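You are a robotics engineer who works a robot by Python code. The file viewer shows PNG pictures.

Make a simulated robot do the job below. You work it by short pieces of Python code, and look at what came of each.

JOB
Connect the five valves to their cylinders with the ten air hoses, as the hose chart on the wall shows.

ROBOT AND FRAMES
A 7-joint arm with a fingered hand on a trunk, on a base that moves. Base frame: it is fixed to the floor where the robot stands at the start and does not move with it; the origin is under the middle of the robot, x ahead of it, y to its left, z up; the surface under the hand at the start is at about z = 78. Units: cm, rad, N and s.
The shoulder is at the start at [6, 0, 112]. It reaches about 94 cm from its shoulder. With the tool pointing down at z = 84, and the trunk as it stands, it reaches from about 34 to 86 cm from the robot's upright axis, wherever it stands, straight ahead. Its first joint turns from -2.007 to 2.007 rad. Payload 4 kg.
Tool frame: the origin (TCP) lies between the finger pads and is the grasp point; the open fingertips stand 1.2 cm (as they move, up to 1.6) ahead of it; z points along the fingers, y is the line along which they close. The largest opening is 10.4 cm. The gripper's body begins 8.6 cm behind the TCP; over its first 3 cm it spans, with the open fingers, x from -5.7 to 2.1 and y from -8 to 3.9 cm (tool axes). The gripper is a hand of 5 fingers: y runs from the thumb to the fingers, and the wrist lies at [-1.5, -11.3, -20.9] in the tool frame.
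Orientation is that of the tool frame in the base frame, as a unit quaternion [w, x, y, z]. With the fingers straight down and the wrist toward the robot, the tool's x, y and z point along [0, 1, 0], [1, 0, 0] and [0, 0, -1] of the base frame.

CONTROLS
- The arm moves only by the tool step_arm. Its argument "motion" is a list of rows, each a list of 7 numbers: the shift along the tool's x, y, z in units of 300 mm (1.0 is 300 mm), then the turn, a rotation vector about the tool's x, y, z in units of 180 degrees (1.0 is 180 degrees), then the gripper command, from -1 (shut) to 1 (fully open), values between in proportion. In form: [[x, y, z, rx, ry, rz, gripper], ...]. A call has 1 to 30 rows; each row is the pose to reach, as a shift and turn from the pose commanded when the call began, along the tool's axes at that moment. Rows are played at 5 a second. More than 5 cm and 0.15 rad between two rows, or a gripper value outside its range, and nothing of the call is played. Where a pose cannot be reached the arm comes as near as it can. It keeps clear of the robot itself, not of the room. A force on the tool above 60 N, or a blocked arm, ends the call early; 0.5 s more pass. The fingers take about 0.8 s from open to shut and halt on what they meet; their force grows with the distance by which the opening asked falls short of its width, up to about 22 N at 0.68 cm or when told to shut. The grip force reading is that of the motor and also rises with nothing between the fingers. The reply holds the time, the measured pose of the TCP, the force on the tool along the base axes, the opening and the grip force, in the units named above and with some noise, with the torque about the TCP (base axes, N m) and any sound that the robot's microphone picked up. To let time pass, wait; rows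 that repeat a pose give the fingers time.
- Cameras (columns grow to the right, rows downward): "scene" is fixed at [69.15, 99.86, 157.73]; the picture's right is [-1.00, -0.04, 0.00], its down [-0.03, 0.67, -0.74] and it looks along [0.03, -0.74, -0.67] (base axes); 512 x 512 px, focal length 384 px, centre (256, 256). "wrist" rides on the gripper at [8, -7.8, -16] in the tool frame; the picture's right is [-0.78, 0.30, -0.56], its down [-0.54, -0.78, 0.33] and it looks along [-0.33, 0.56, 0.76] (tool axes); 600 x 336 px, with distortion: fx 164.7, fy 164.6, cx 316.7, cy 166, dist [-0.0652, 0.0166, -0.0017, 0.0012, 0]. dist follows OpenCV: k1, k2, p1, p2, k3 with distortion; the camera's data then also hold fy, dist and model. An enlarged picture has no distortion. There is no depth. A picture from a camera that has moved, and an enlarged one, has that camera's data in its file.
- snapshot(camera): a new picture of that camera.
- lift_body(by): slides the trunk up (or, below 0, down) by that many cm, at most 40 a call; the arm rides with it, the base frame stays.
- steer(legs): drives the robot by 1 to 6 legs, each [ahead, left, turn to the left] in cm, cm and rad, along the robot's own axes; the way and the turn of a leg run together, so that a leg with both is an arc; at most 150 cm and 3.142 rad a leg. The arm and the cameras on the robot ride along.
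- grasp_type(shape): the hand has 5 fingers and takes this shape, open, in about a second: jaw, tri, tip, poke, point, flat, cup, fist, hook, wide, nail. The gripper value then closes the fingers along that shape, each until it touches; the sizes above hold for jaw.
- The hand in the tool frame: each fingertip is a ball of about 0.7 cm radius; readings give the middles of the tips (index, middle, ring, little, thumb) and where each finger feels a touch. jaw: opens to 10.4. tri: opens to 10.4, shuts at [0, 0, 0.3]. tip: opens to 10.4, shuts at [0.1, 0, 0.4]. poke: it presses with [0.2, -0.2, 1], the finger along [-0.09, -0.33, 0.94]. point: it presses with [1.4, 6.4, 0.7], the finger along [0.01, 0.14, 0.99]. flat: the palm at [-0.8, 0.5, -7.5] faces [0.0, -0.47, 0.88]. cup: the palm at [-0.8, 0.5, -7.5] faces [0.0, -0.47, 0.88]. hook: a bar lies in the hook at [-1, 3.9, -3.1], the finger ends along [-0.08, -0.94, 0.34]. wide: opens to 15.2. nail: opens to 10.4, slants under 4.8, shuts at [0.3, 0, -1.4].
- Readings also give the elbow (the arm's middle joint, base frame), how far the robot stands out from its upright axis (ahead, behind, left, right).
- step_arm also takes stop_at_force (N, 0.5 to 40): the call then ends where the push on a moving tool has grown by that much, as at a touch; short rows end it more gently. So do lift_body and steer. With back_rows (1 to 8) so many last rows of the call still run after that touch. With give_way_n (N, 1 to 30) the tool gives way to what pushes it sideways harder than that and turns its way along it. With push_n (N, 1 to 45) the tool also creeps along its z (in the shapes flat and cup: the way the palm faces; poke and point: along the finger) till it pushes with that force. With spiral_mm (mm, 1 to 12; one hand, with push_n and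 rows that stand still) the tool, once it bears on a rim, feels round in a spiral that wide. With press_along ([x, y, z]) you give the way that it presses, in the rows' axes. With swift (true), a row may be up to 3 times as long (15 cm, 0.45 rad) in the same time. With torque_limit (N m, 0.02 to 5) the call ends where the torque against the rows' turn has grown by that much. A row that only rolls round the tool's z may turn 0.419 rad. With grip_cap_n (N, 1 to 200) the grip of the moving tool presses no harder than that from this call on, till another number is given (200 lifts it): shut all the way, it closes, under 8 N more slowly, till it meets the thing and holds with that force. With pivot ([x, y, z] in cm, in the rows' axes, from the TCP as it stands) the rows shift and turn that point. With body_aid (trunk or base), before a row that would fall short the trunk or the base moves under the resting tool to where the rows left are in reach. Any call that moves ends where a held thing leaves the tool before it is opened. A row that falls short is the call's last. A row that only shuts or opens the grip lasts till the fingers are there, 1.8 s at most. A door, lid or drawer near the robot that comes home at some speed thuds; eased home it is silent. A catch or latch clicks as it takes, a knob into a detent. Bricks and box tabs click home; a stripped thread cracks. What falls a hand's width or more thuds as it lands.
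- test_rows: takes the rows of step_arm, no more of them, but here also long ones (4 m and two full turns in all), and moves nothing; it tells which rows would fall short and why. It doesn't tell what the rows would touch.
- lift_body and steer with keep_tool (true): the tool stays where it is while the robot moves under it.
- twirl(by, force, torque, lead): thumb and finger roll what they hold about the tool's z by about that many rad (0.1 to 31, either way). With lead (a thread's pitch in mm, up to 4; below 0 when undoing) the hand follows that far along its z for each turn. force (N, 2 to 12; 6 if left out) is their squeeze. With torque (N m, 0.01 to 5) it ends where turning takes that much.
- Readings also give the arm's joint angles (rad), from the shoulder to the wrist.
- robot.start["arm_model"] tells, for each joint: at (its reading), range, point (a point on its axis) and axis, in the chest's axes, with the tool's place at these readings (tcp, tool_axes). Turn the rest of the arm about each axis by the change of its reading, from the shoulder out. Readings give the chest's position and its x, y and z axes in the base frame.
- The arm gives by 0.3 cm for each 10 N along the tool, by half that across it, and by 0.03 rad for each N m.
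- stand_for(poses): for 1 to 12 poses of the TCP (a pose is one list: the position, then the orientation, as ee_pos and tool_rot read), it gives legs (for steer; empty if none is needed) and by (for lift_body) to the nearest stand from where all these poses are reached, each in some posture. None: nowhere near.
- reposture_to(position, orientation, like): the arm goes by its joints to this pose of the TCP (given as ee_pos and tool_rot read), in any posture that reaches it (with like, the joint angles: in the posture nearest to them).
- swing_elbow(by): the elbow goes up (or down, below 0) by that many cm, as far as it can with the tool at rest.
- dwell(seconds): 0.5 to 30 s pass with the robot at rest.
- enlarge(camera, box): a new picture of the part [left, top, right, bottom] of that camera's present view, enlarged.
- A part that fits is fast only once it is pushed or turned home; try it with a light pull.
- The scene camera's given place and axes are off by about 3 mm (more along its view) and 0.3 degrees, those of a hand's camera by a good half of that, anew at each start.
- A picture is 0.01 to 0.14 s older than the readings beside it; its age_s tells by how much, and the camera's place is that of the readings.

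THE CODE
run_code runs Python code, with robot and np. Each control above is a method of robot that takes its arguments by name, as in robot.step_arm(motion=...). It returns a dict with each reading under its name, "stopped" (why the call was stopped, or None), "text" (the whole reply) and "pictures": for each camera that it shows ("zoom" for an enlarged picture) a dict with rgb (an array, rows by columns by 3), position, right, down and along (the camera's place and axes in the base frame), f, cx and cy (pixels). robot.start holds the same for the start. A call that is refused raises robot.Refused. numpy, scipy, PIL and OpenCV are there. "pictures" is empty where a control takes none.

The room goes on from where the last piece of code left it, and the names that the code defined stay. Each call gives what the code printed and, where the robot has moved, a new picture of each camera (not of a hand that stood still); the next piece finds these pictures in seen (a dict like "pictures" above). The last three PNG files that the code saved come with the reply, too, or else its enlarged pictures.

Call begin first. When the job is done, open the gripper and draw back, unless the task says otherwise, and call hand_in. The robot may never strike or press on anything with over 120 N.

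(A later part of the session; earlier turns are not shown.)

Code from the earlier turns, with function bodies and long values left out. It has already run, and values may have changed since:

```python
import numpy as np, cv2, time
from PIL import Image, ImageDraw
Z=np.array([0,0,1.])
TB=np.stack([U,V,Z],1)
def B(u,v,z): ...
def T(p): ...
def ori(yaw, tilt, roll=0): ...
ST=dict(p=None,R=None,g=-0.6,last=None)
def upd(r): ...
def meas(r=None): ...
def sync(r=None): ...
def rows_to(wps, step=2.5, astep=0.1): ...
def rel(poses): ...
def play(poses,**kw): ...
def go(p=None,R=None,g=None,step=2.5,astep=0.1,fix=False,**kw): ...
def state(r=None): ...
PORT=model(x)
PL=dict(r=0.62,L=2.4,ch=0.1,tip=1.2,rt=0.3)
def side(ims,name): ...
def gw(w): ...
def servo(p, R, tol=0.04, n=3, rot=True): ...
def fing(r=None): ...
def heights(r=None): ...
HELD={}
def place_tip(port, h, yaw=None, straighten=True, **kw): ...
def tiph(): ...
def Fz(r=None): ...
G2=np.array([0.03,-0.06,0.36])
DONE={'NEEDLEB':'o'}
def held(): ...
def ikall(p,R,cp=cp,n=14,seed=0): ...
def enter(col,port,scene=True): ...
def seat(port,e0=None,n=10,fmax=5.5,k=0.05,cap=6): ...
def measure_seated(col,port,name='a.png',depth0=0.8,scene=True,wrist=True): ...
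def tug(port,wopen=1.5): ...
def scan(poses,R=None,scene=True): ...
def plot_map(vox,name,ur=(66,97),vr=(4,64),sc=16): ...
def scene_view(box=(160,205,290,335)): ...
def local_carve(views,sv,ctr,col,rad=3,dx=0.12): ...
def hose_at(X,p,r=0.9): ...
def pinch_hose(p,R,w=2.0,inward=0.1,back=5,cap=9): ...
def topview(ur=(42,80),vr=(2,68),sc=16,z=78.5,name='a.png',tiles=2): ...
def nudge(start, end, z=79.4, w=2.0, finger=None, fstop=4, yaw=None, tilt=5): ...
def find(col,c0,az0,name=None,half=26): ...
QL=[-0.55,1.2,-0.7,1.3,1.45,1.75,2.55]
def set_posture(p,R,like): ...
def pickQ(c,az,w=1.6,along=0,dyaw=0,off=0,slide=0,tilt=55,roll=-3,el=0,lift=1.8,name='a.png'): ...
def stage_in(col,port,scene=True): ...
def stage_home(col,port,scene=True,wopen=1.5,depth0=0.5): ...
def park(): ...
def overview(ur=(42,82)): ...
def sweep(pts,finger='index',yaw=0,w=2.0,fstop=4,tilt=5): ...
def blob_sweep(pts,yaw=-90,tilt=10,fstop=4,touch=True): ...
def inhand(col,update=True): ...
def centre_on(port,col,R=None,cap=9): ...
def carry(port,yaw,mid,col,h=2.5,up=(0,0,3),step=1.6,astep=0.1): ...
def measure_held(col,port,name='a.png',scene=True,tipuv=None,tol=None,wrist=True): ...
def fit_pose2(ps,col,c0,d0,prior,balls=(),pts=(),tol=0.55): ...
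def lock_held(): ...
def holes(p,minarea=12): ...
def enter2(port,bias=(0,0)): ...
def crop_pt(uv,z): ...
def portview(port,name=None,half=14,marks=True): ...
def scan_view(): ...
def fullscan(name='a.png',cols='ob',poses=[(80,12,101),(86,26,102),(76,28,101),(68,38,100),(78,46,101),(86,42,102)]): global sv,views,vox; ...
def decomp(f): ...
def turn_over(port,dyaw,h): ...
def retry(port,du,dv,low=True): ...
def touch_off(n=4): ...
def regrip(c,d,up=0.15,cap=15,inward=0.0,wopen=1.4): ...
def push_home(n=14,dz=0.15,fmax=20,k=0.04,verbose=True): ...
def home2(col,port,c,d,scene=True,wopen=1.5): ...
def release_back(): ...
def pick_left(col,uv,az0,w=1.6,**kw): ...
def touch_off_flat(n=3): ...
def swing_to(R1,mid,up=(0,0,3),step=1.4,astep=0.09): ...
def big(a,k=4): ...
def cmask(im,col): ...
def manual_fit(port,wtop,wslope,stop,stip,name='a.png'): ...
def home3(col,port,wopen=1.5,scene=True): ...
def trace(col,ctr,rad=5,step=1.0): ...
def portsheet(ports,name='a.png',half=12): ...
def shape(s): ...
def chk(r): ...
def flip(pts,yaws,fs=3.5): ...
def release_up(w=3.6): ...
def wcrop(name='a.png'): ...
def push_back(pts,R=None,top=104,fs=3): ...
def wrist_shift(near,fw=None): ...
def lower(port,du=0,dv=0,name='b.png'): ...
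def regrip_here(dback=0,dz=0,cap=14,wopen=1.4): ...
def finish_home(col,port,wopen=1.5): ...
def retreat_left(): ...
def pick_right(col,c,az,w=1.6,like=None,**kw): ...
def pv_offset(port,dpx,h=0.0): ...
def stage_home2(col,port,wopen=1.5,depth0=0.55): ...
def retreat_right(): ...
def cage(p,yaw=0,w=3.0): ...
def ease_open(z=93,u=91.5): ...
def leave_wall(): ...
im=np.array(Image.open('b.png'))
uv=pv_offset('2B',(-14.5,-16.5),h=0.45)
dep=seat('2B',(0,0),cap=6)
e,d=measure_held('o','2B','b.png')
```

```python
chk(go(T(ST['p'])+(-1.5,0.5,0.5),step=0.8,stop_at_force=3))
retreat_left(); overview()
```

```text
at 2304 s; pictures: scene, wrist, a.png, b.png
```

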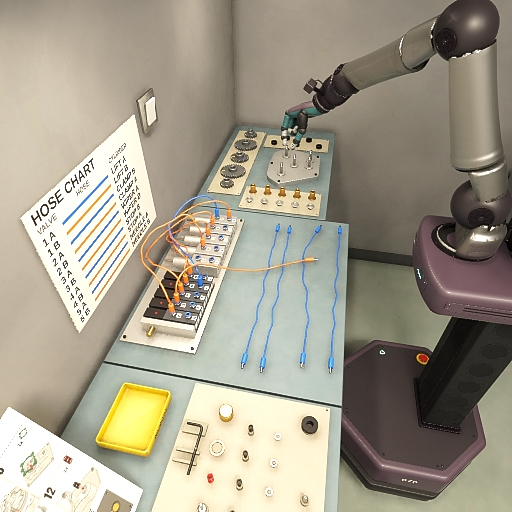

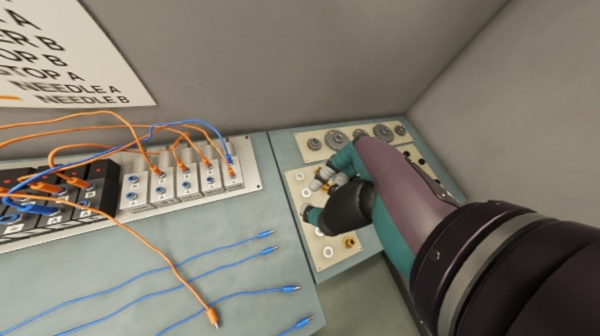

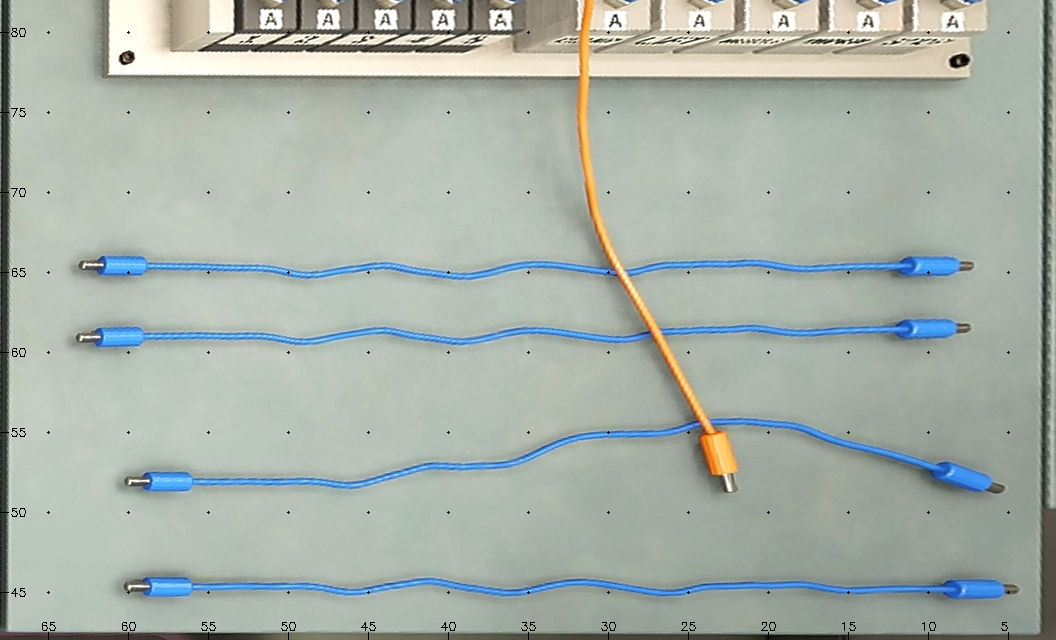

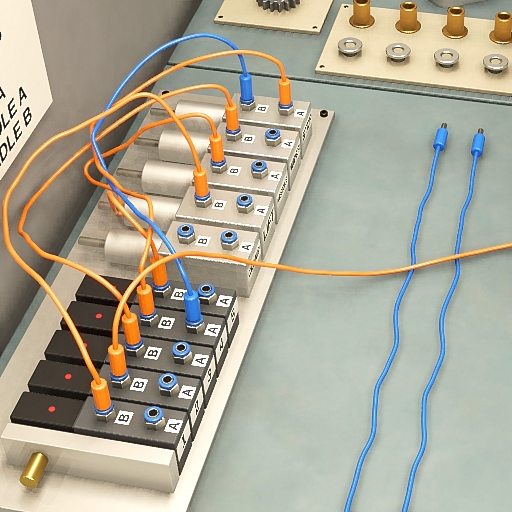

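```python
c,az=find('o',(53.7,23),-165,name='c.png')
cp=np.array(ST['last']['chest position'])
for m,q,e in ikall((c[0],c[1],79),ori(az+90,-55,-3),cp,n=8)[:5]: print('  ',round(m,2),q.round(2),e.round(0))
ok=pick_right('o',c,az,like=[-1.0,1.2,-1.1,1.7,0,1.2,0.7])
```

```text
plug [53.68 23.23 78.6 ] az -162.3 el 0 res 0.54
   0.76 [-0.88  1.67 -1.13  1.51  0.42  1.25  0.79] [ 41.  59. 107.]
   0.67 [-0.94  1.84 -1.32  1.51  0.66  1.34  0.63] [ 38.  60. 101.]
   0.6 [-0.17  1.18 -0.03  1.51 -0.79  1.41  1.64] [ 50.  38. 123.]
   0.21 [ 0.28  1.31  0.6   1.51  1.87 -1.79 -1.27] [ 51.  23. 119.]
t 2308.7 tcp [59.98 23.18 99.98] F [-1.2  0.5  0.8] M [ 0.01  0.03 -0.01] w 1.64 gf 0.0 q [-0.74  1.07 -1.05  1.44 -0.14  1.41  0.85] elb [ 41.  53. 127.] chest [ 12.7  32.5 109.9]
STOPPED: stopped in row 16: the force on the tool changed by as much as was asked; the commanded pose now lies on the row's line, as far along as the tool got
 down [ 0.28 -0.09 -0.01] [78.91, 78.84] [-0.5 -1.4  2.9] [None, None, None, None, [0.21, -2.0, 1.3]]
 shut [78.77, 78.87] [-0.2  0.5  2. ] 0.88
 pressed 2 [78.75, 78.84] [-0.7  0.5  5. ]
  w 0.92 gf 2.2 idx [0.08, 1.09, 0.39] thb [-0.16, -1.37, 0.34] touch [[0.22, 1.03, 0.88], None, None, None, [0.09, -1.23, 0.84]]
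  w 0.59 gf 2.6 idx [0.08, 1.12, 0.51] thb [0.07, -1.24, 0.26] touch [[0.11, 0.61, 0.49], None, None, None, [0.05, -0.65, 0.29]]
 spread 2.36
True
  w 0.58 gf 3.0 idx [0.03, 0.96, 0.47] thb [-0.06, -1.2, 0.24] touch [[0.07, 0.53, 0.5], None, None, None, [0.03, -0.68, 0.3]]
  inhand off 0.19 angle 38.2 c [ 0.11 -0.14  0.49] gf 3.0 w 0.58 n [92]
  touch normals [0.09 0.1 ] gf 3.1 w 0.58
t 2326.0 tcp [53.76 23.77 84.01] F [ 0.6 -0.  -0.3] M [-0.01 -0.    0.01] w 0.58 gf 3.1 q [-0.76  1.32 -0.87  1.58 -0.03  1.21  1.04] elb [ 43.  55. 119.] chest [ 12.7  32.5 109.9]
at 2326 s; pictures: scene, wrist, c.png, a.png, b.png
```

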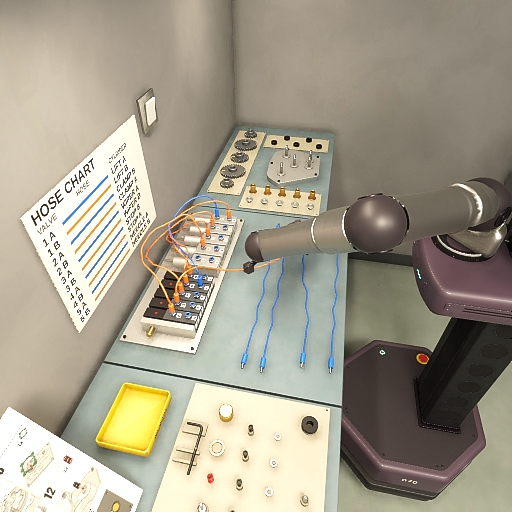

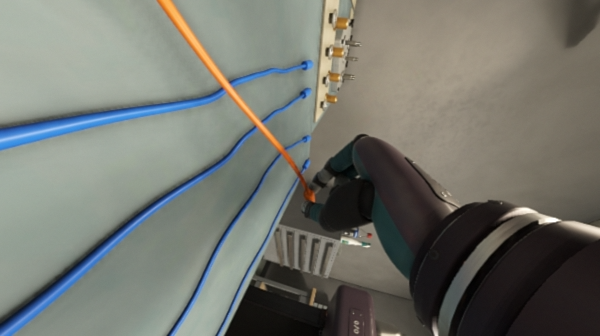

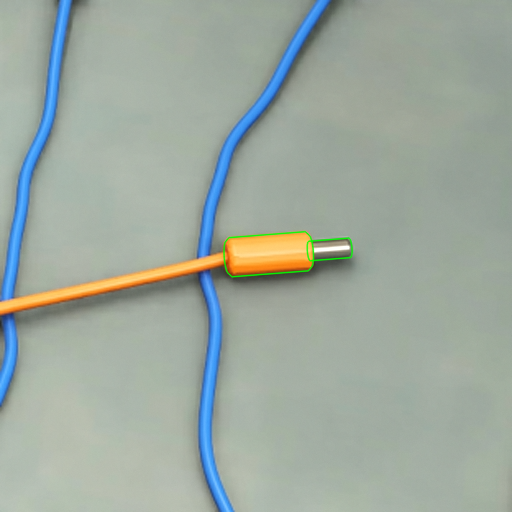

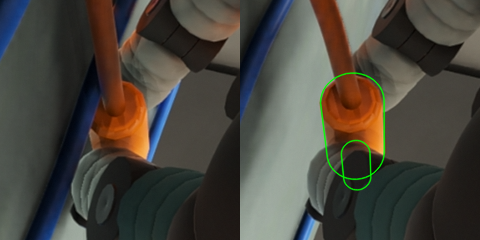

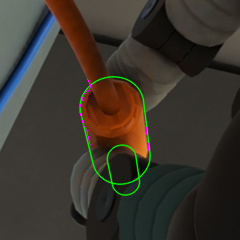

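```python
poses=[(B(60,16.5,84),ori(-45,-55,-3),-1),(B(67,13,84),ori(-15,-55,-3),-1),(B(71.5,11.7,82),ori(0,-55,-3),-1),(B(71.5,11.7,80.2),ori(0,-55,-3),-1)]
t=robot.test_rows(motion=rel(poses)); print(t['text'][:60]); assert 'every row' in t['text']
chk(play(rows_to(poses,1.1,0.07),stop_at_force=4)); fing()
def put_down():
    r=go(T(ST['p'])-(0,0,2.0),step=0.2,stop_at_force=2); print(heights(),Fz().round(1))
    play([(ST['p']+0.05*Z,ST['R'],gw(1.7))]*3)
    chk(go(T(ST['p'])+(0,0,5),step=0.8,stop_at_force=3))
put_down()
chk(go((64,12,100),ori(-10,-30),step=2.5,stop_at_force=5)); chk(go((64,4,106),ori(-40,20),step=3.5))
upd(robot.lift_body(by=1.7)); sync(ST['last']); state()
overview()
```

```text
every row is in reach
fingertips at the last pose, as now be
  w 0.77 gf 3.4 idx [0.03, 0.96, 0.47] thb [-0.06, -1.2, 0.24] touch [[0.1, 0.53, 0.39], None, None, None, [-0.03, -0.6, 0.38]]
STOPPED: stopped in row 8: the force on the tool changed by as much as was asked; the commanded pose now lies on the row's line, as far along as the tool got
[78.8, 78.95] [-0.5 -0.1  0. ]
t 2354.1 tcp [ 64.07   3.91 107.54] F [ 0.8  0.  -0.4] M [-0.01  0.01  0.03] w 1.72 gf 0.2 q [ 1.12  0.38  0.48  1.76  0.32  0.4  -0.16] elb [ 24.  21. 144.] chest [ 12.6  32.4 111.7]
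at 2354 s; pictures: scene, wrist, a.png, b.png
```

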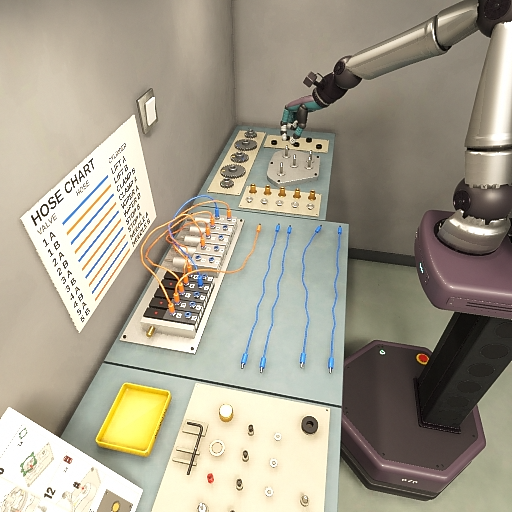

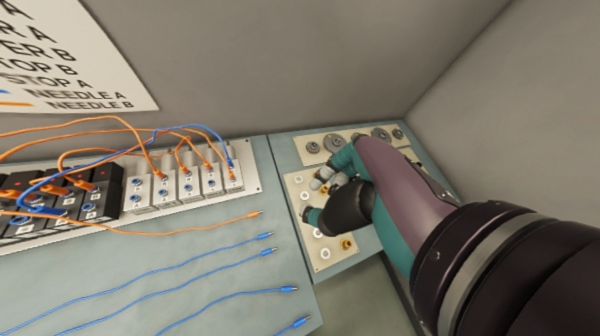

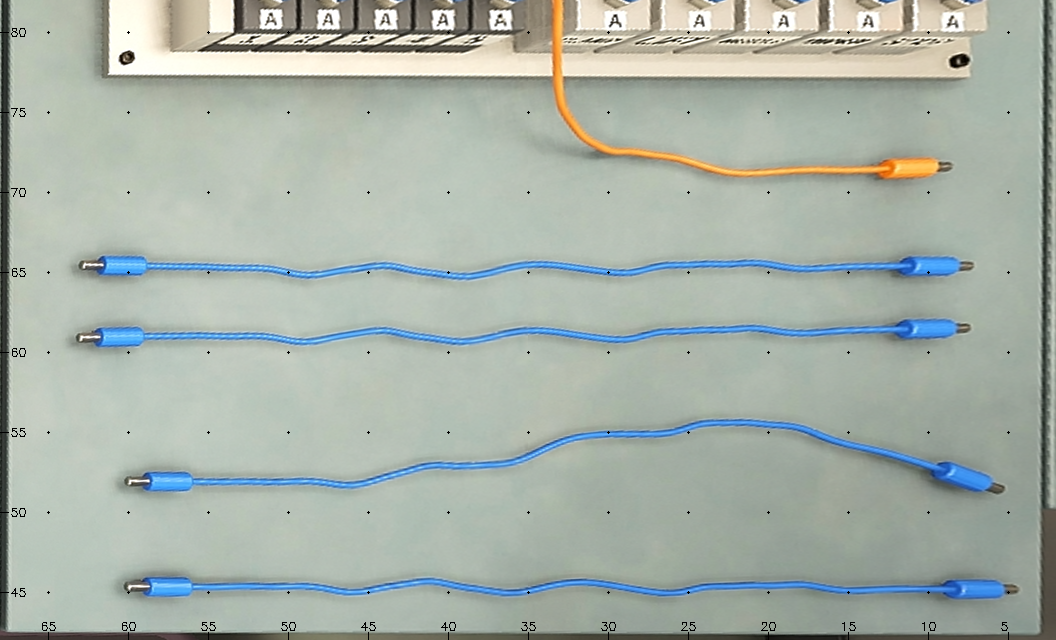

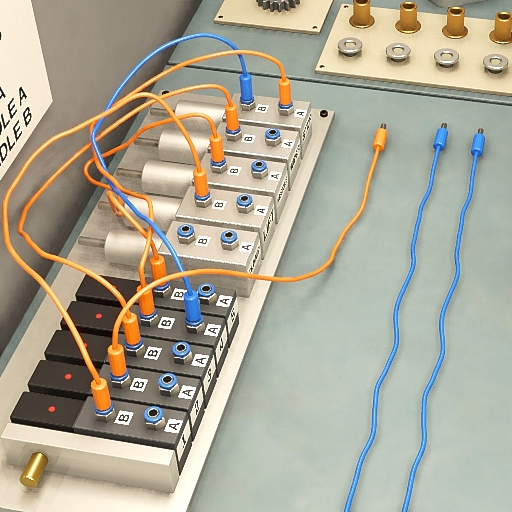

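```python
def pick_left(col,uv,az0,w=1.6,dyaw=0,**kw):
    HELD['tight']=False
    c,az=find(col,uv,az0,name='c.png')
    chk(go((62,45,102),ori(-10,10),step=3.5)); set_posture((min(max(c[0]-3,56),62),58,96),ori(az+90+dyaw,-55,-3),QL)
    state()
    ok=pickQ(c,az,w=w,dyaw=dyaw,**kw); print(ok)
    if ok:
        go(T(ST['p'])+(-1 if c[0]>62 else 0,0,3.5),step=0.6); fing()
        off,im=inhand(col); side([im],'b.png'); touch_off_flat()
        HELD['c']=HELD['c0'].copy(); HELD['d']=HELD['d0'].copy()
    return ok
ok=pick_left('b',(65.5,60.4),90,dyaw=-9)
```

```text
plug [65.37 60.4  78.6 ] az 89.3 el 0 res 0.6
t 2361.1 tcp [62.13 57.99 96.06] F [-0.2  0.1 -0.4] M [-0.02 -0.    0.01] w 1.72 gf 0.0 q [-0.48  0.99 -0.53  1.42  1.27  1.82  2.59] elb [ 45.  46. 131.] chest [ 12.8  32.6 111.6]
STOPPED: stopped in row 14: the force on the tool changed by as much as was asked; the commanded pose now lies on the row's line, as far along as the tool got
 down [0.18 0.03 0.04] [78.75, 78.8] [0.3 0.5 1.5] [None, None, None, None, [0.23, -1.99, 1.23]]
 shut [78.65, 78.78] [-0.4  0.1  1.5] 0.57
 pressed 3 [78.57, 78.69] [ 0.4 -1.1  7.2]
  w 0.61 gf 2.0 idx [0.08, 1.03, 0.5] thb [-0.13, -1.36, 0.35] touch [[0.28, 0.98, 1.07], None, None, None, [0.04, -1.05, 0.53]]
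  w 0.63 gf 2.8 idx [0.05, 1.03, 0.4] thb [-0.01, -1.31, 0.26] touch [[0.18, 0.45, 0.47], None, None, None, [0.16, -0.67, 0.31]]
 spread 2.34
True
  w 0.83 gf 3.3 idx [0.2, 0.92, 0.43] thb [-0.09, -1.34, 0.3] touch [[0.14, 0.33, 0.58], None, None, None, [0.05, -0.78, 0.38]]
  inhand off 0.16 angle 35.1 c [ 0.35 -0.13  0.23] gf 3.3 w 0.83 n [121]
  touch normals [-0.06  0.37] gf 3.2 w 0.83
at 2379 s; pictures: scene, wrist, c.png, a.png, b.png
```

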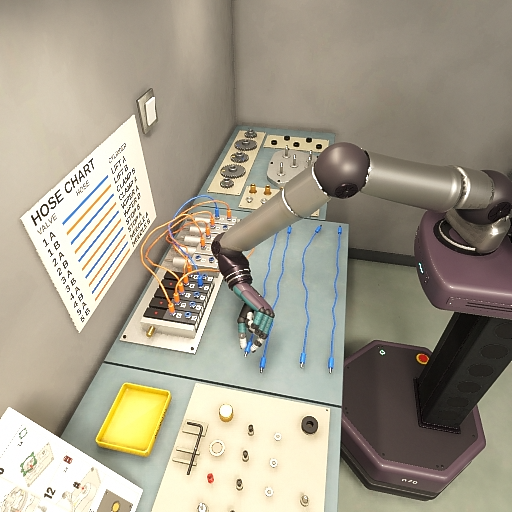

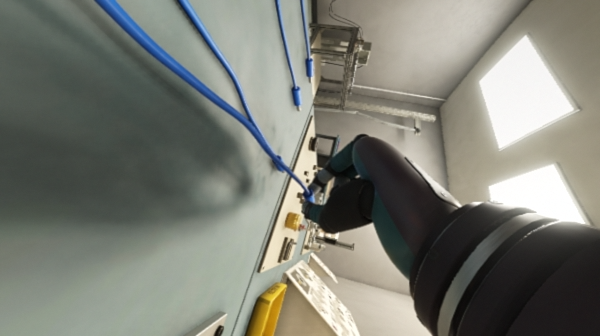

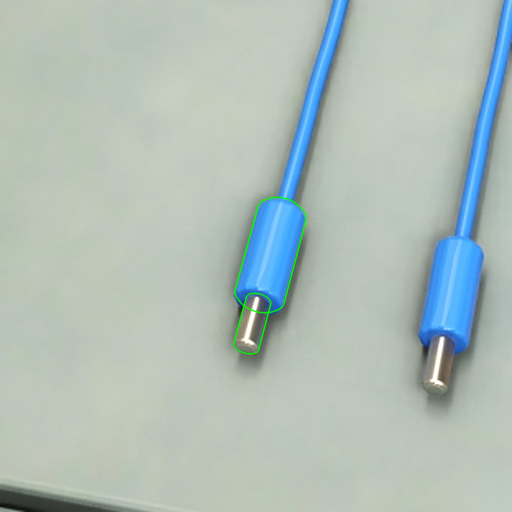

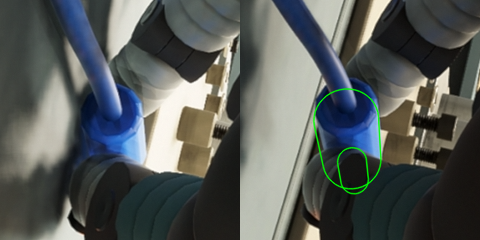

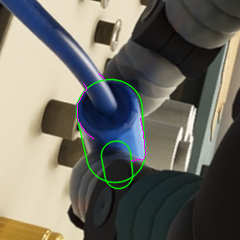

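```python
print(HELD['d0'])
d=HELD['d0'].copy(); d[1]=0; d/=np.linalg.norm(d); HELD['d0']=d; HELD['d']=d.copy()
ok=carry('2A',-82,(70,54,88),'b',h=1.8,up=(-2,-1,3)); print(ok)
if ok: measure_held('b','2A'); wcrop('b.png')
```

```text
[-0.564  0.078  0.822]
  w 0.84 gf 3.4 idx [0.2, 0.92, 0.43] thb [-0.09, -1.34, 0.3] touch [[0.25, 0.52, 0.56], None, None, None, [0.08, -0.73, 0.41]]
  inhand off 0.11 angle 37.0 c [ 0.2  -0.19  0.36] gf 3.4 w 0.84 n [99]
t 2387.9 tcp [80.11 50.73 88.94] F [ 0.1  0.2 -0.9] M [ 0.   -0.02 -0.01] w 0.8 gf 2.7 q [-1.14  1.41 -1.17  1.34  0.47  0.67  2.06] elb [ 33.  64. 117.] chest [ 12.7  32.7 111.9]
  w 0.8 gf 2.7 idx [0.2, 0.92, 0.43] thb [-0.06, -1.3, 0.25] touch [[0.2, 0.44, 0.46], None, None, None, [0.19, -0.75, 0.43]]
True
  align 6 [-0.07  0.06 -0.14] res 0.006
  align 2 [ 0.01 -0.01  0.02] res 0.001
  tip-port [-0.16  0.08  1.95] lean [ 1.2 -0.5] c [ 0.32 -0.23  0.35] d [-0.553  0.011  0.833] off 0.21 n [107, 80]
at 2388 s; pictures: scene, wrist, a.png, b.png
```

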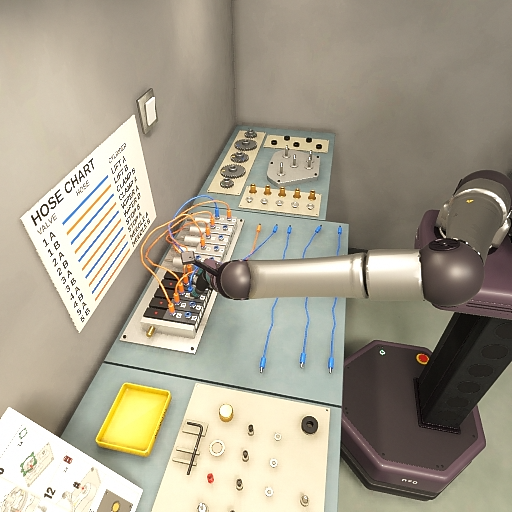

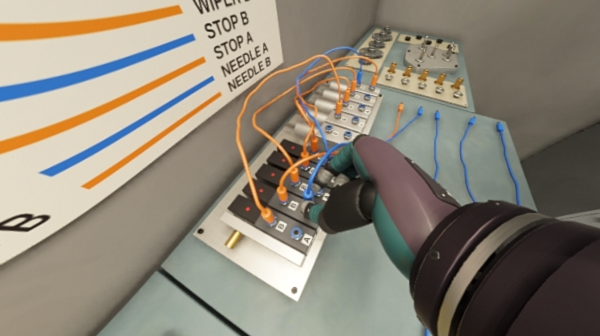

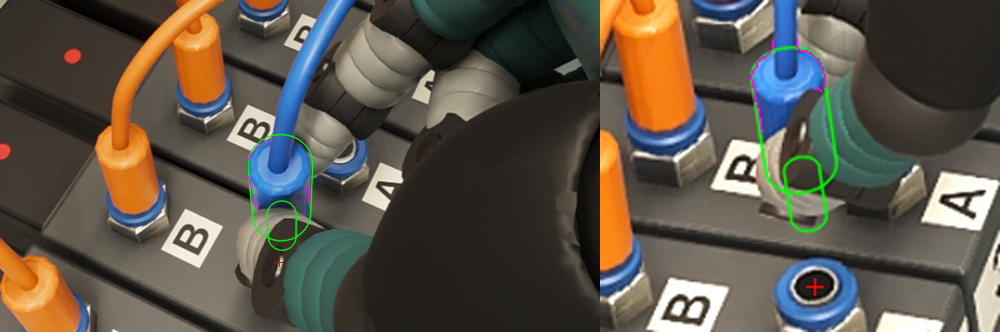

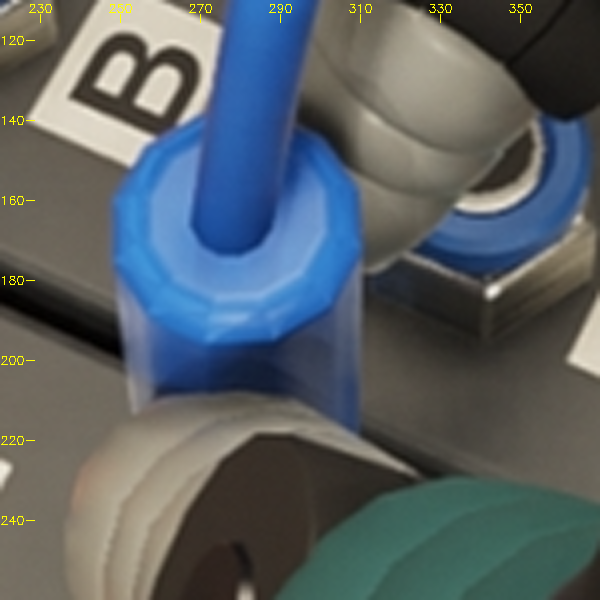

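```python
def hover(port,h=0.55):
    lock_held(); place_tip(port,h)
    HELD['s']=wrist_shift(PORT[port]); print((tiph()-PORT[port]).round(2))
    portview(port,'b.png')
    im=np.array(Image.open('b.png')); Image.fromarray(big((255*(im/255.)**0.6).astype(np.uint8),2)).save('b.png')
manual_fit('2A',(278.5,165.3),0.054,(786,70),None)
hover('2A',0.7)
```

```text
res [ 0.3 -0.3  0.1 -0.1  0.3 -1.1  0.4  0.7] tip-port [-0.22  0.15  2.09] lean [ 0.9 -1.4] c [ 0.37 -0.35  0.22] ang 34.0
  align 6 [-0.01  0.16 -0.14] res 0.01
[0.18 0.07 0.58]
at 2390 s; pictures: scene, wrist, a.png, b.png
```

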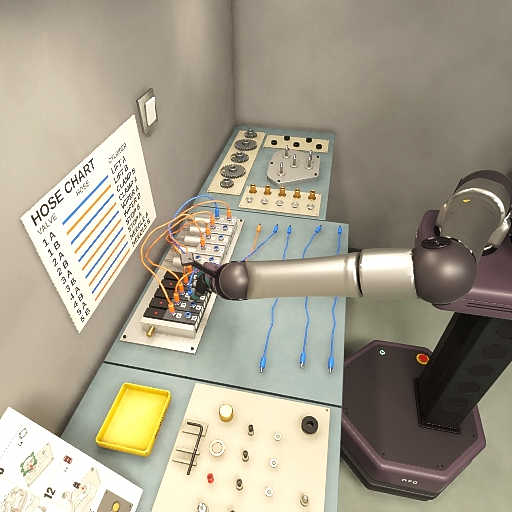

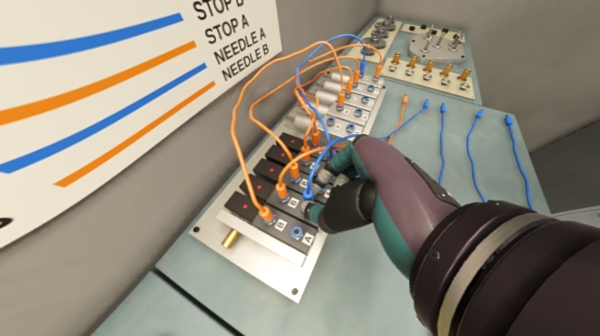

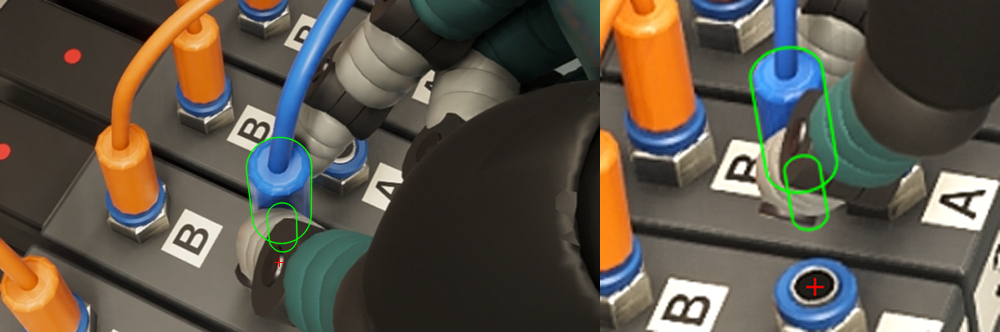

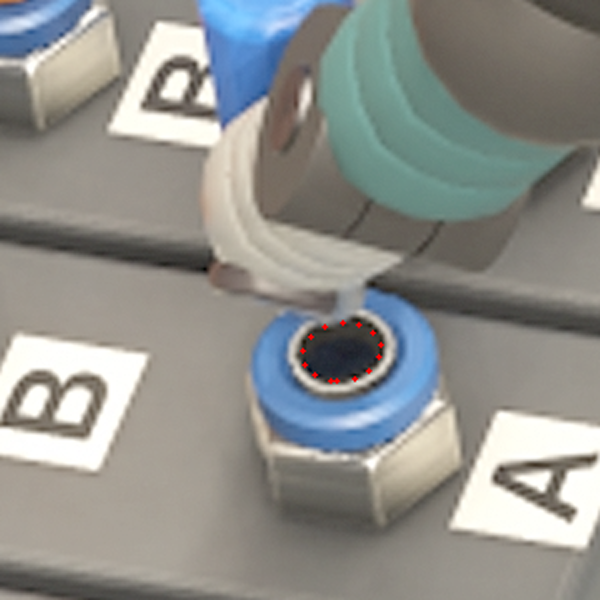

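```python
uv=pv_offset('2A',(-5.5,-26.5),h=0.58)
lower('2A',-uv[0]-0.03,-uv[1]*0.5)
```

```text
J [[-61.3, -20.4, -7.4], [-9.5, 48.6, -42.3]] tip offset [ 0.03 -0.03]
STOPPED: stopped in row 11: the force on the tool changed by as much as was asked; the commanded pose now lies on the row's line, as far along as the tool got
 lowered by 0.71 [-0.09  0.23 -0.23] [ 0.8  0.1 -0.5]
  w 0.77 gf 3.2 idx [0.2, 0.92, 0.43] thb [-0.2, -1.28, 0.31] touch [[0.2, 0.35, 0.43], None, None, None, [-0.03, -0.8, 0.45]]
at 2393 s; pictures: scene, wrist, b.png
```

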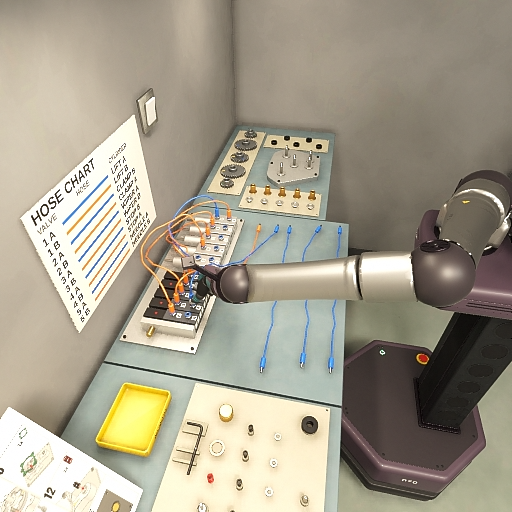

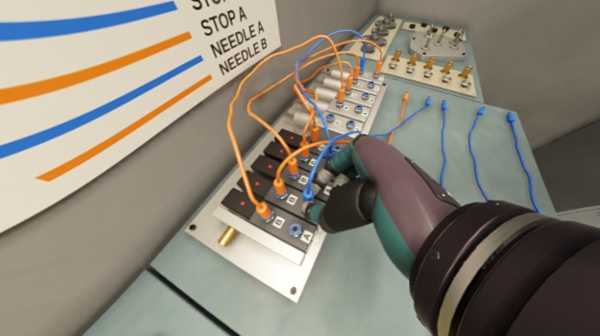

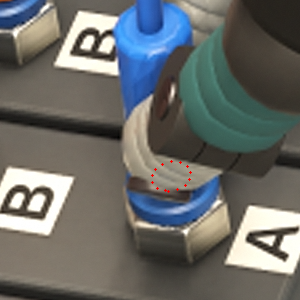

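```python
state()
e,d=measure_held('b','2A'); wcrop('b.png')
```

```text
t 2392.9 tcp [80.2  50.64 86.61] F [ 0.8  0.1 -0.5] M [ 0.   -0.01 -0.02] w 0.77 gf 3.2 q [-1.12  1.43 -1.13  1.33  0.49  0.65  2.06] elb [ 34.  64. 117.] chest [ 12.7  32.7 111.8]
  align 5 [-0.08  0.16 -0.05] res 0.014
  align 1 [ 0.01 -0.01  0.01] res 0.0
  tip-port [-0.04  0.07 -0.17] lean [1.2 0.4] c [ 0.41 -0.17  0.27] d [-0.543  0.026  0.839] off 0.28 n [131, 81]
at 2393 s; pictures: a.png, b.png
```

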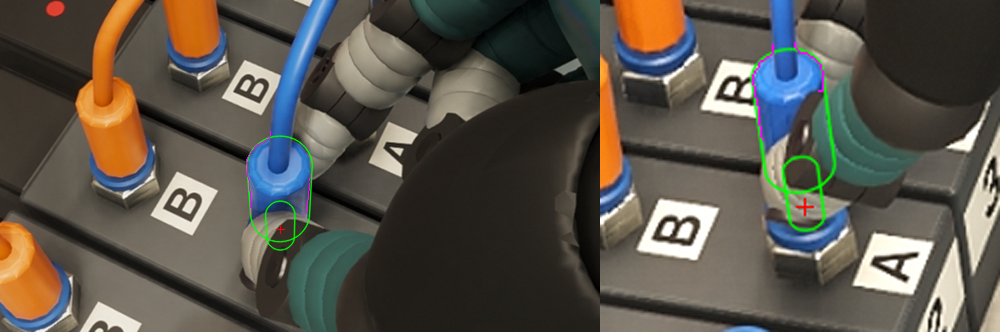

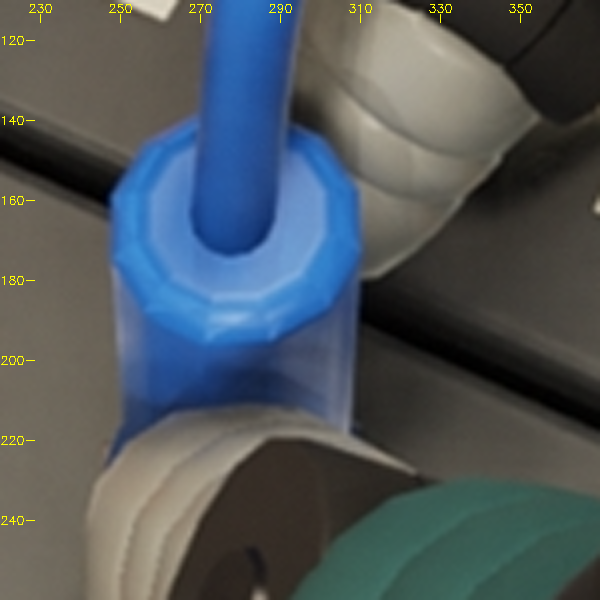

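```python
HELD['tight']=False
dep=seat('2A',(-0.04,0.07),cap=6); print(dep)
e,d=measure_held('b','2A','b.png')
if -e[2]>0.38 and held(): ok=stage_home2('b','2A',wopen=1.5)
```

```text
seat [ 0.1  -0.28 -0.3 ] [-0.7  0.4  1.8] 0.63 4.4 []
   seat [ 0.15 -0.1  -0.31] [-0.3 -0.4  3.4] 0.65 6.5 []
   seat [ 0.1  -0.18 -0.43] [-0.2 -0.2  4.5] 0.66 5.6 []
   seat [-0.04 -0.2  -0.43] [-0.7 -0.1  5.6] 0.65 5.6 []
0.4275397588537402
  align 6 [-0.02  0.27 -0.08] res 0.014
  align 1 [ 0.01 -0.01  0.01] res 0.0
  tip-port [ 0.09 -0.17 -0.24] lean [1.1 1. ] c [ 0.58 -0.05  0.12] d [-0.546  0.015  0.838] off 0.26 n [145, 89]
at 2398 s; pictures: scene, wrist, b.png
```

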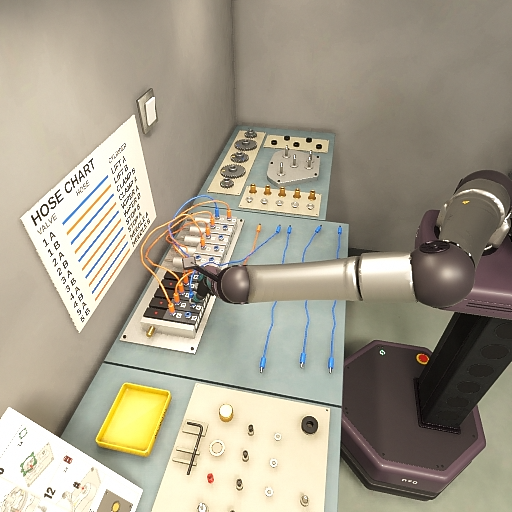

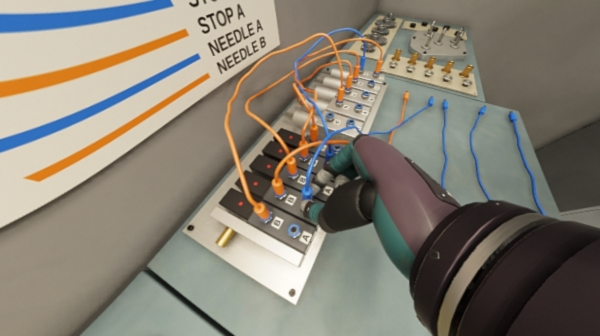

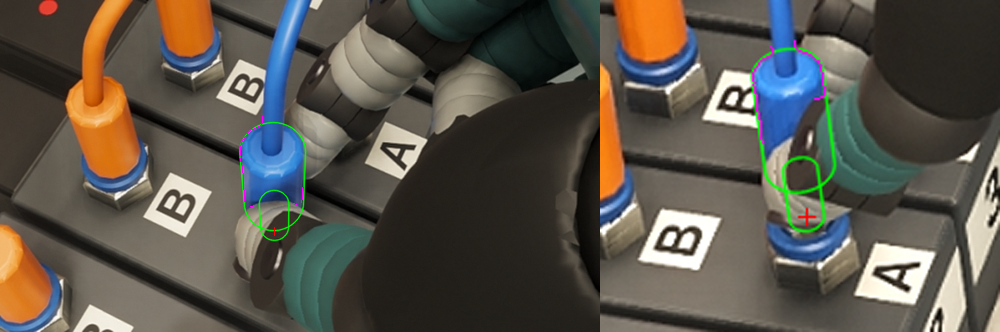

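```python
play([(ST['p']+0.35*Z,ST['R'],-1)]*3); print(Fz().round(1))
play([(ST['p']+0.5*Z,ST['R'],-1)]*3); print(Fz().round(1)); fing(); state()
HELD['c0']=HELD['c'].copy()
e,d=measure_held('b','2A')
portview('2A','b.png')
im=np.array(Image.open('b.png')); Image.fromarray(big((255*(im/255.)**0.6).astype(np.uint8),2)).save('b.png')
```

```text
[ 0.1  0.7 -0.6]
[-1.3  0.  -1.4]
  w 0.74 gf 3.2 idx [0.1, 0.64, 0.28] thb [-0.17, -1.19, 0.35] touch [[0.32, 0.14, 0.53], None, None, None, [0.03, -0.66, 0.62]]
t 2399.6 tcp [80.4  50.28 87.04] F [-1.3  0.  -1.4] M [ 0.01 -0.05  0.02] w 0.74 gf 3.2 q [-1.12  1.42 -1.13  1.34  0.48  0.65  2.05] elb [ 34.  63. 117.] chest [ 12.7  32.6 111.8]
  align 6 [-0.09  0.15 -0.16] res 0.011
  align 1 [ 0.01 -0.02  0.02] res 0.0
  tip-port [ 0.16 -0.09 -0.17] lean [-3.7 -1.3] c [ 0.44 -0.41  0.69] d [-0.613  0.043  0.789] off 0.6 n [102, 51]
at 2400 s; pictures: scene, wrist, a.png, b.png
```

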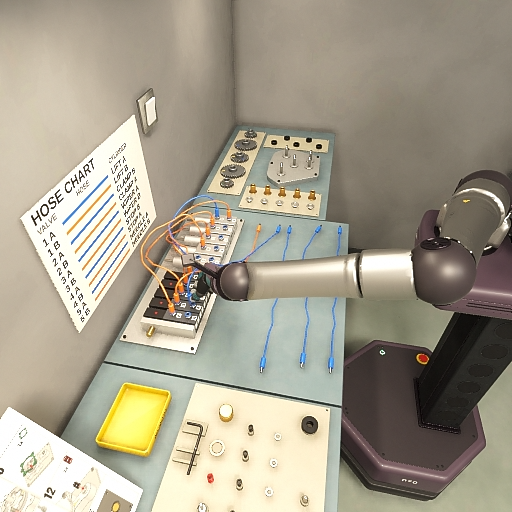

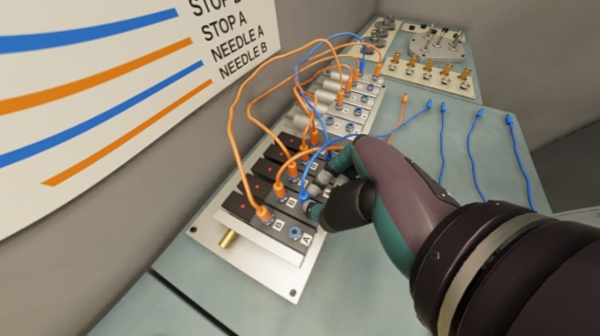

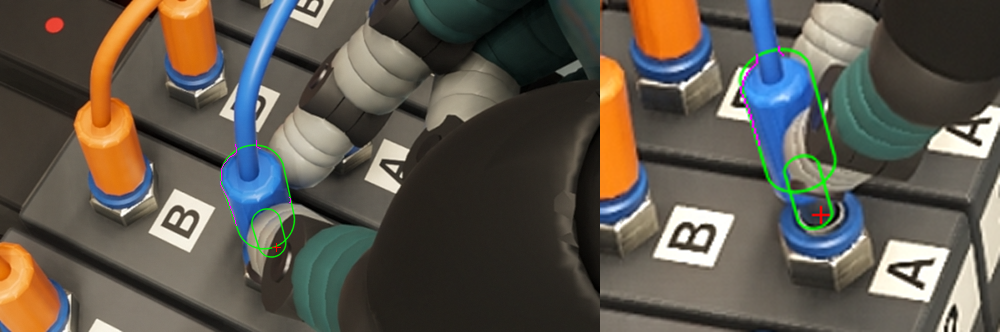

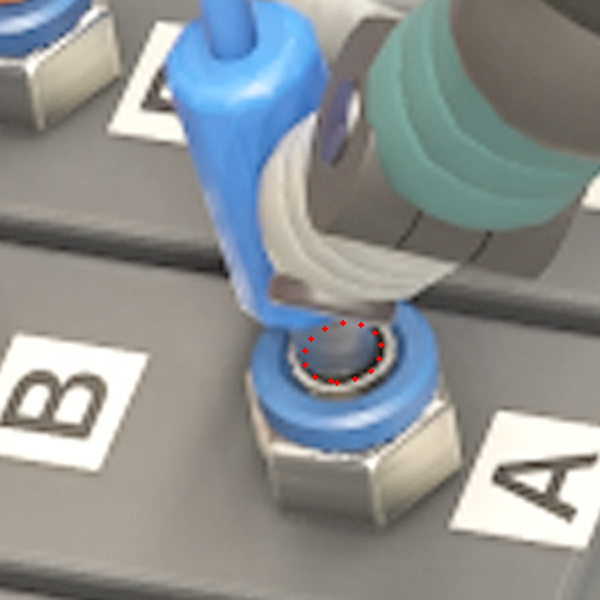

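```python
play([(ST['p']-0.15*Z,ST['R'],-1)]*2,grip_cap_n=2.5)
play([(ST['p'],ST['R'],gw(1.5))]*3)
c,d=measure_seated('b','2A','a.png',depth0=0.35)
portview('2A','b.png')
im=np.array(Image.open('b.png')); Image.fromarray(big((255*(im/255.)**0.6).astype(np.uint8),2)).save('b.png')
```

```text
align 2 [ 0.05  0.15 -0.01] res 0.003
  align 1 [ 0.01 -0.01  0.01] res 0.0
   2A tip-port [ 0.01  0.   -0.28] lean [-4.5  1.5] n [193, 85]
at 2402 s; pictures: scene, wrist, a.png, b.png
```

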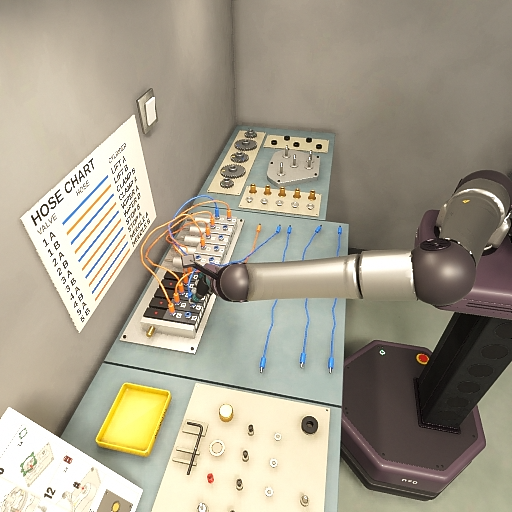

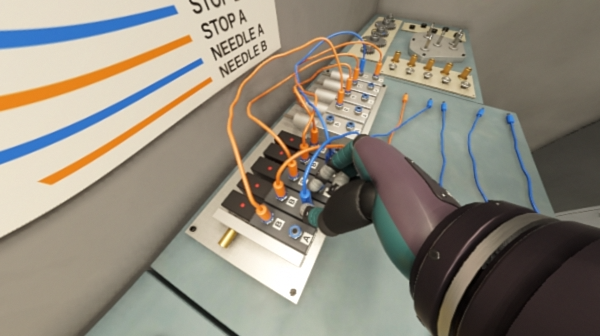

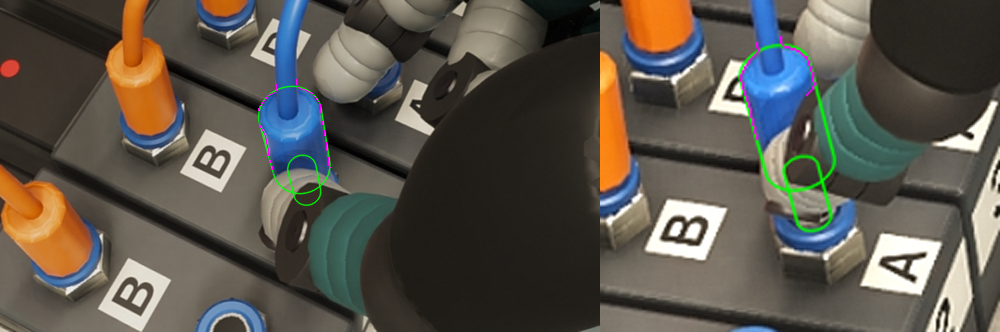

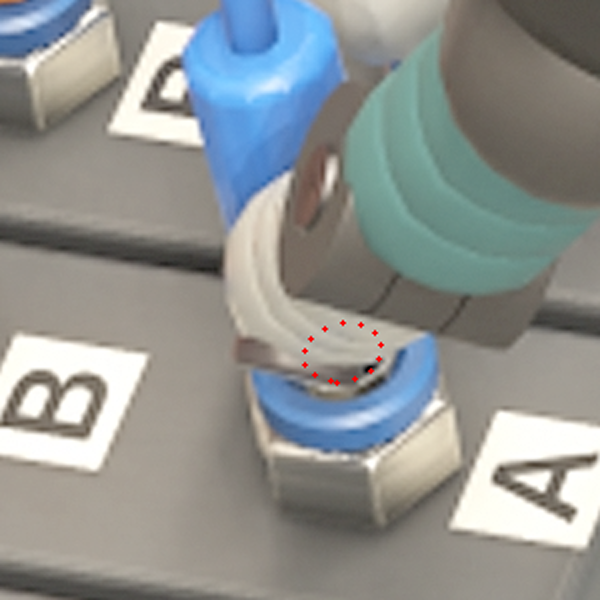

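```python
mp,mR=meas(); t=c-0.3*d-HELD['s']
servo(t-mR@G2,mR,tol=0.07,n=4,rot=False)
ok=regrip_here(0,0,cap=8); print(ok)
if ok:
    lean=T(d)[:2]
    play([(ST['p']+TB@np.array([lean[0],lean[1],0])*2.4*0.8,ST['R'],-1)]*3); print(Fz().round(1))
    log=push_home(n=5,fmax=6.5); fing()
    portview('2A','b.png')
```

```text
touch normals [-0.01  0.13] gf 4.3 w 0.92
  w 0.82 gf 8.1 idx [0.11, 1.04, 0.36] thb [0.08, -1.24, 0.3] touch [[0.22, 0.51, 0.39], None, None, None, [0.18, -0.68, 0.37]]
True
[ 0.3 -0.6  0.3]
   [80.59 50.67 86.91] tips [80.85 50.78 86.68] F [ 0.1 -0.7  1.4] 0.76 3.3 []
   [80.56 50.56 86.96] tips [80.82 50.68 86.73] F [0.2 0.1 2.9] 0.76 8.8 []
   [80.59 50.54 86.67] tips [80.89 50.72 86.52] F [-0.   0.   4.1] 0.87 7.4 []
   [80.53 50.53 86.63] tips [80.82 50.71 86.48] F [-0.4 -0.3  6. ] 0.85 8.2 []
   [80.52 50.5  86.58] tips [80.82 50.63 86.36] F [-0.7  0.1  8. ] 0.86 7.9 []
  w 0.86 gf 7.9 idx [0.13, 0.93, 0.36] thb [0.14, -1.11, 0.35] touch [[0.23, 0.5, 0.46], None, None, None, [0.34, -0.64, 0.39]]
at 2413 s; pictures: scene, wrist, b.png
```

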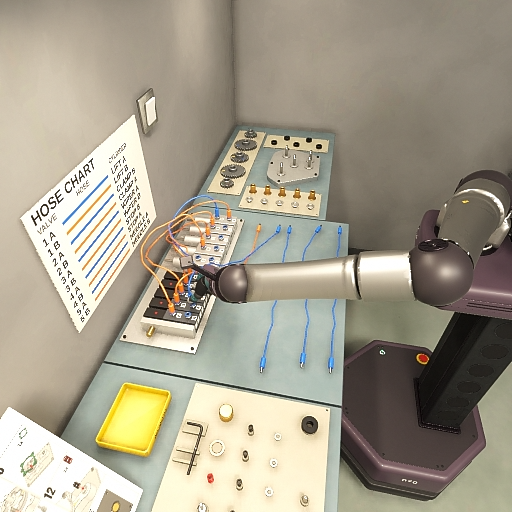

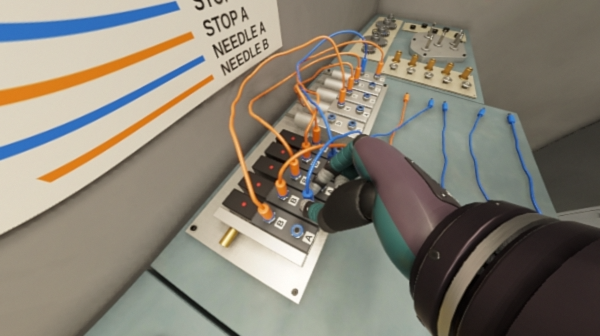

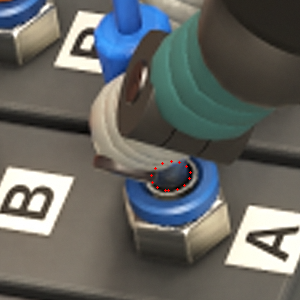

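```python
def stage_home2(col,port,wopen=1.5,depth0=0.55):
    play([(ST['p']+min(0.05*max(Fz()[2],0),0.3)*Z,ST['R'],-1)]*2,grip_cap_n=4)
    play([(ST['p'],ST['R'],gw(wopen))]*3)
    c,d=measure_seated(col,port,'a.png',depth0=depth0)
    dep=PORT[port][2]-T(c+d*(PL['L']/2+PL['tip']))[2]
    if dep<0.2: print('too shallow?'); return False
    mp,mR=meas(); t=c-0.3*d-HELD['s']
    servo(t-mR@G2,mR,tol=0.07,n=4,rot=False)
    if not regrip_here(0,0,wopen=min(wopen,1.4)): print('regrip failed'); return False
    lean=T(d)[:2]
    if np.hypot(*lean)>0.04: play([(ST['p']+TB@np.array([lean[0],lean[1],0])*2.4*0.7,ST['R'],-1)]*3); print(' straightened',Fz().round(1))
    return finish_home(col,port,wopen)
def finish_home(col,port,wopen=1.5):
    log=push_home(n=18,fmax=19)
    snapd=any('snap' in str(l[2]) for l in log)
    if not snapd: print('NO SNAP'); return False
    if np.hypot(*Fz()[:2])<2: push_home(n=1,fmax=14,dz=0.1)
    play([(ST['p']+min(0.055*Fz()[2],0.7)*Z,ST['R'],-1)]*2,grip_cap_n=8)
    play([(ST['p'],ST['R'],gw(wopen))]*3)
    ok=tug(port,wopen)
    portview(port,'c.png',marks=False)
    if ok: DONE[port]=col
    print('RESULT',port,'snap',snapd,'tug',ok)
    return ok
ok=stage_home2('b','2A')
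```

```text
align 2 [-0.11  0.18 -0.05] res 0.002
  align 1 [ 0.01 -0.01  0.01] res 0.0
   2A tip-port [-0.01  0.   -0.47] lean [-3.6  1.2] n [200, 72]
  touch normals [0.  0.1] gf 4.1 w 0.94
  w 0.58 gf 13.8 idx [0.84, -0.06, 0.07] thb [-0.22, -0.68, 0.08] touch [[0.45, 0.07, -0.18], None, None, None, [-0.11, -0.15, 0.08]]
  touch normals [-0.52 -0.4 ] gf 3.6 w 0.13
  touch normals [-0.2  0.1] gf 3.6 w 0.59
  w 0.64 gf 13.8 idx [0.5, 0.11, 0.14] thb [0.39, -0.43, 0.09] touch None
  touch normals [-0.86 -0.57] gf 10.0 w 0.01
  touch normals [0.04 0.12] gf 4.5 w 0.52
  w 0.51 gf 14.3 idx [0.81, 0.92, 0.43] thb [-0.28, -0.78, 0.22] touch [[0.56, 0.66, 0.28], None, None, None, [-0.24, -0.33, 0.31]]
  touch normals [-0.43  0.19] gf 12.3 w 0.58
  touch normals [-0.39 -0.02] gf 4.0 w 0.42
regrip failed
at 2449 s; pictures: scene, wrist, a.png
```

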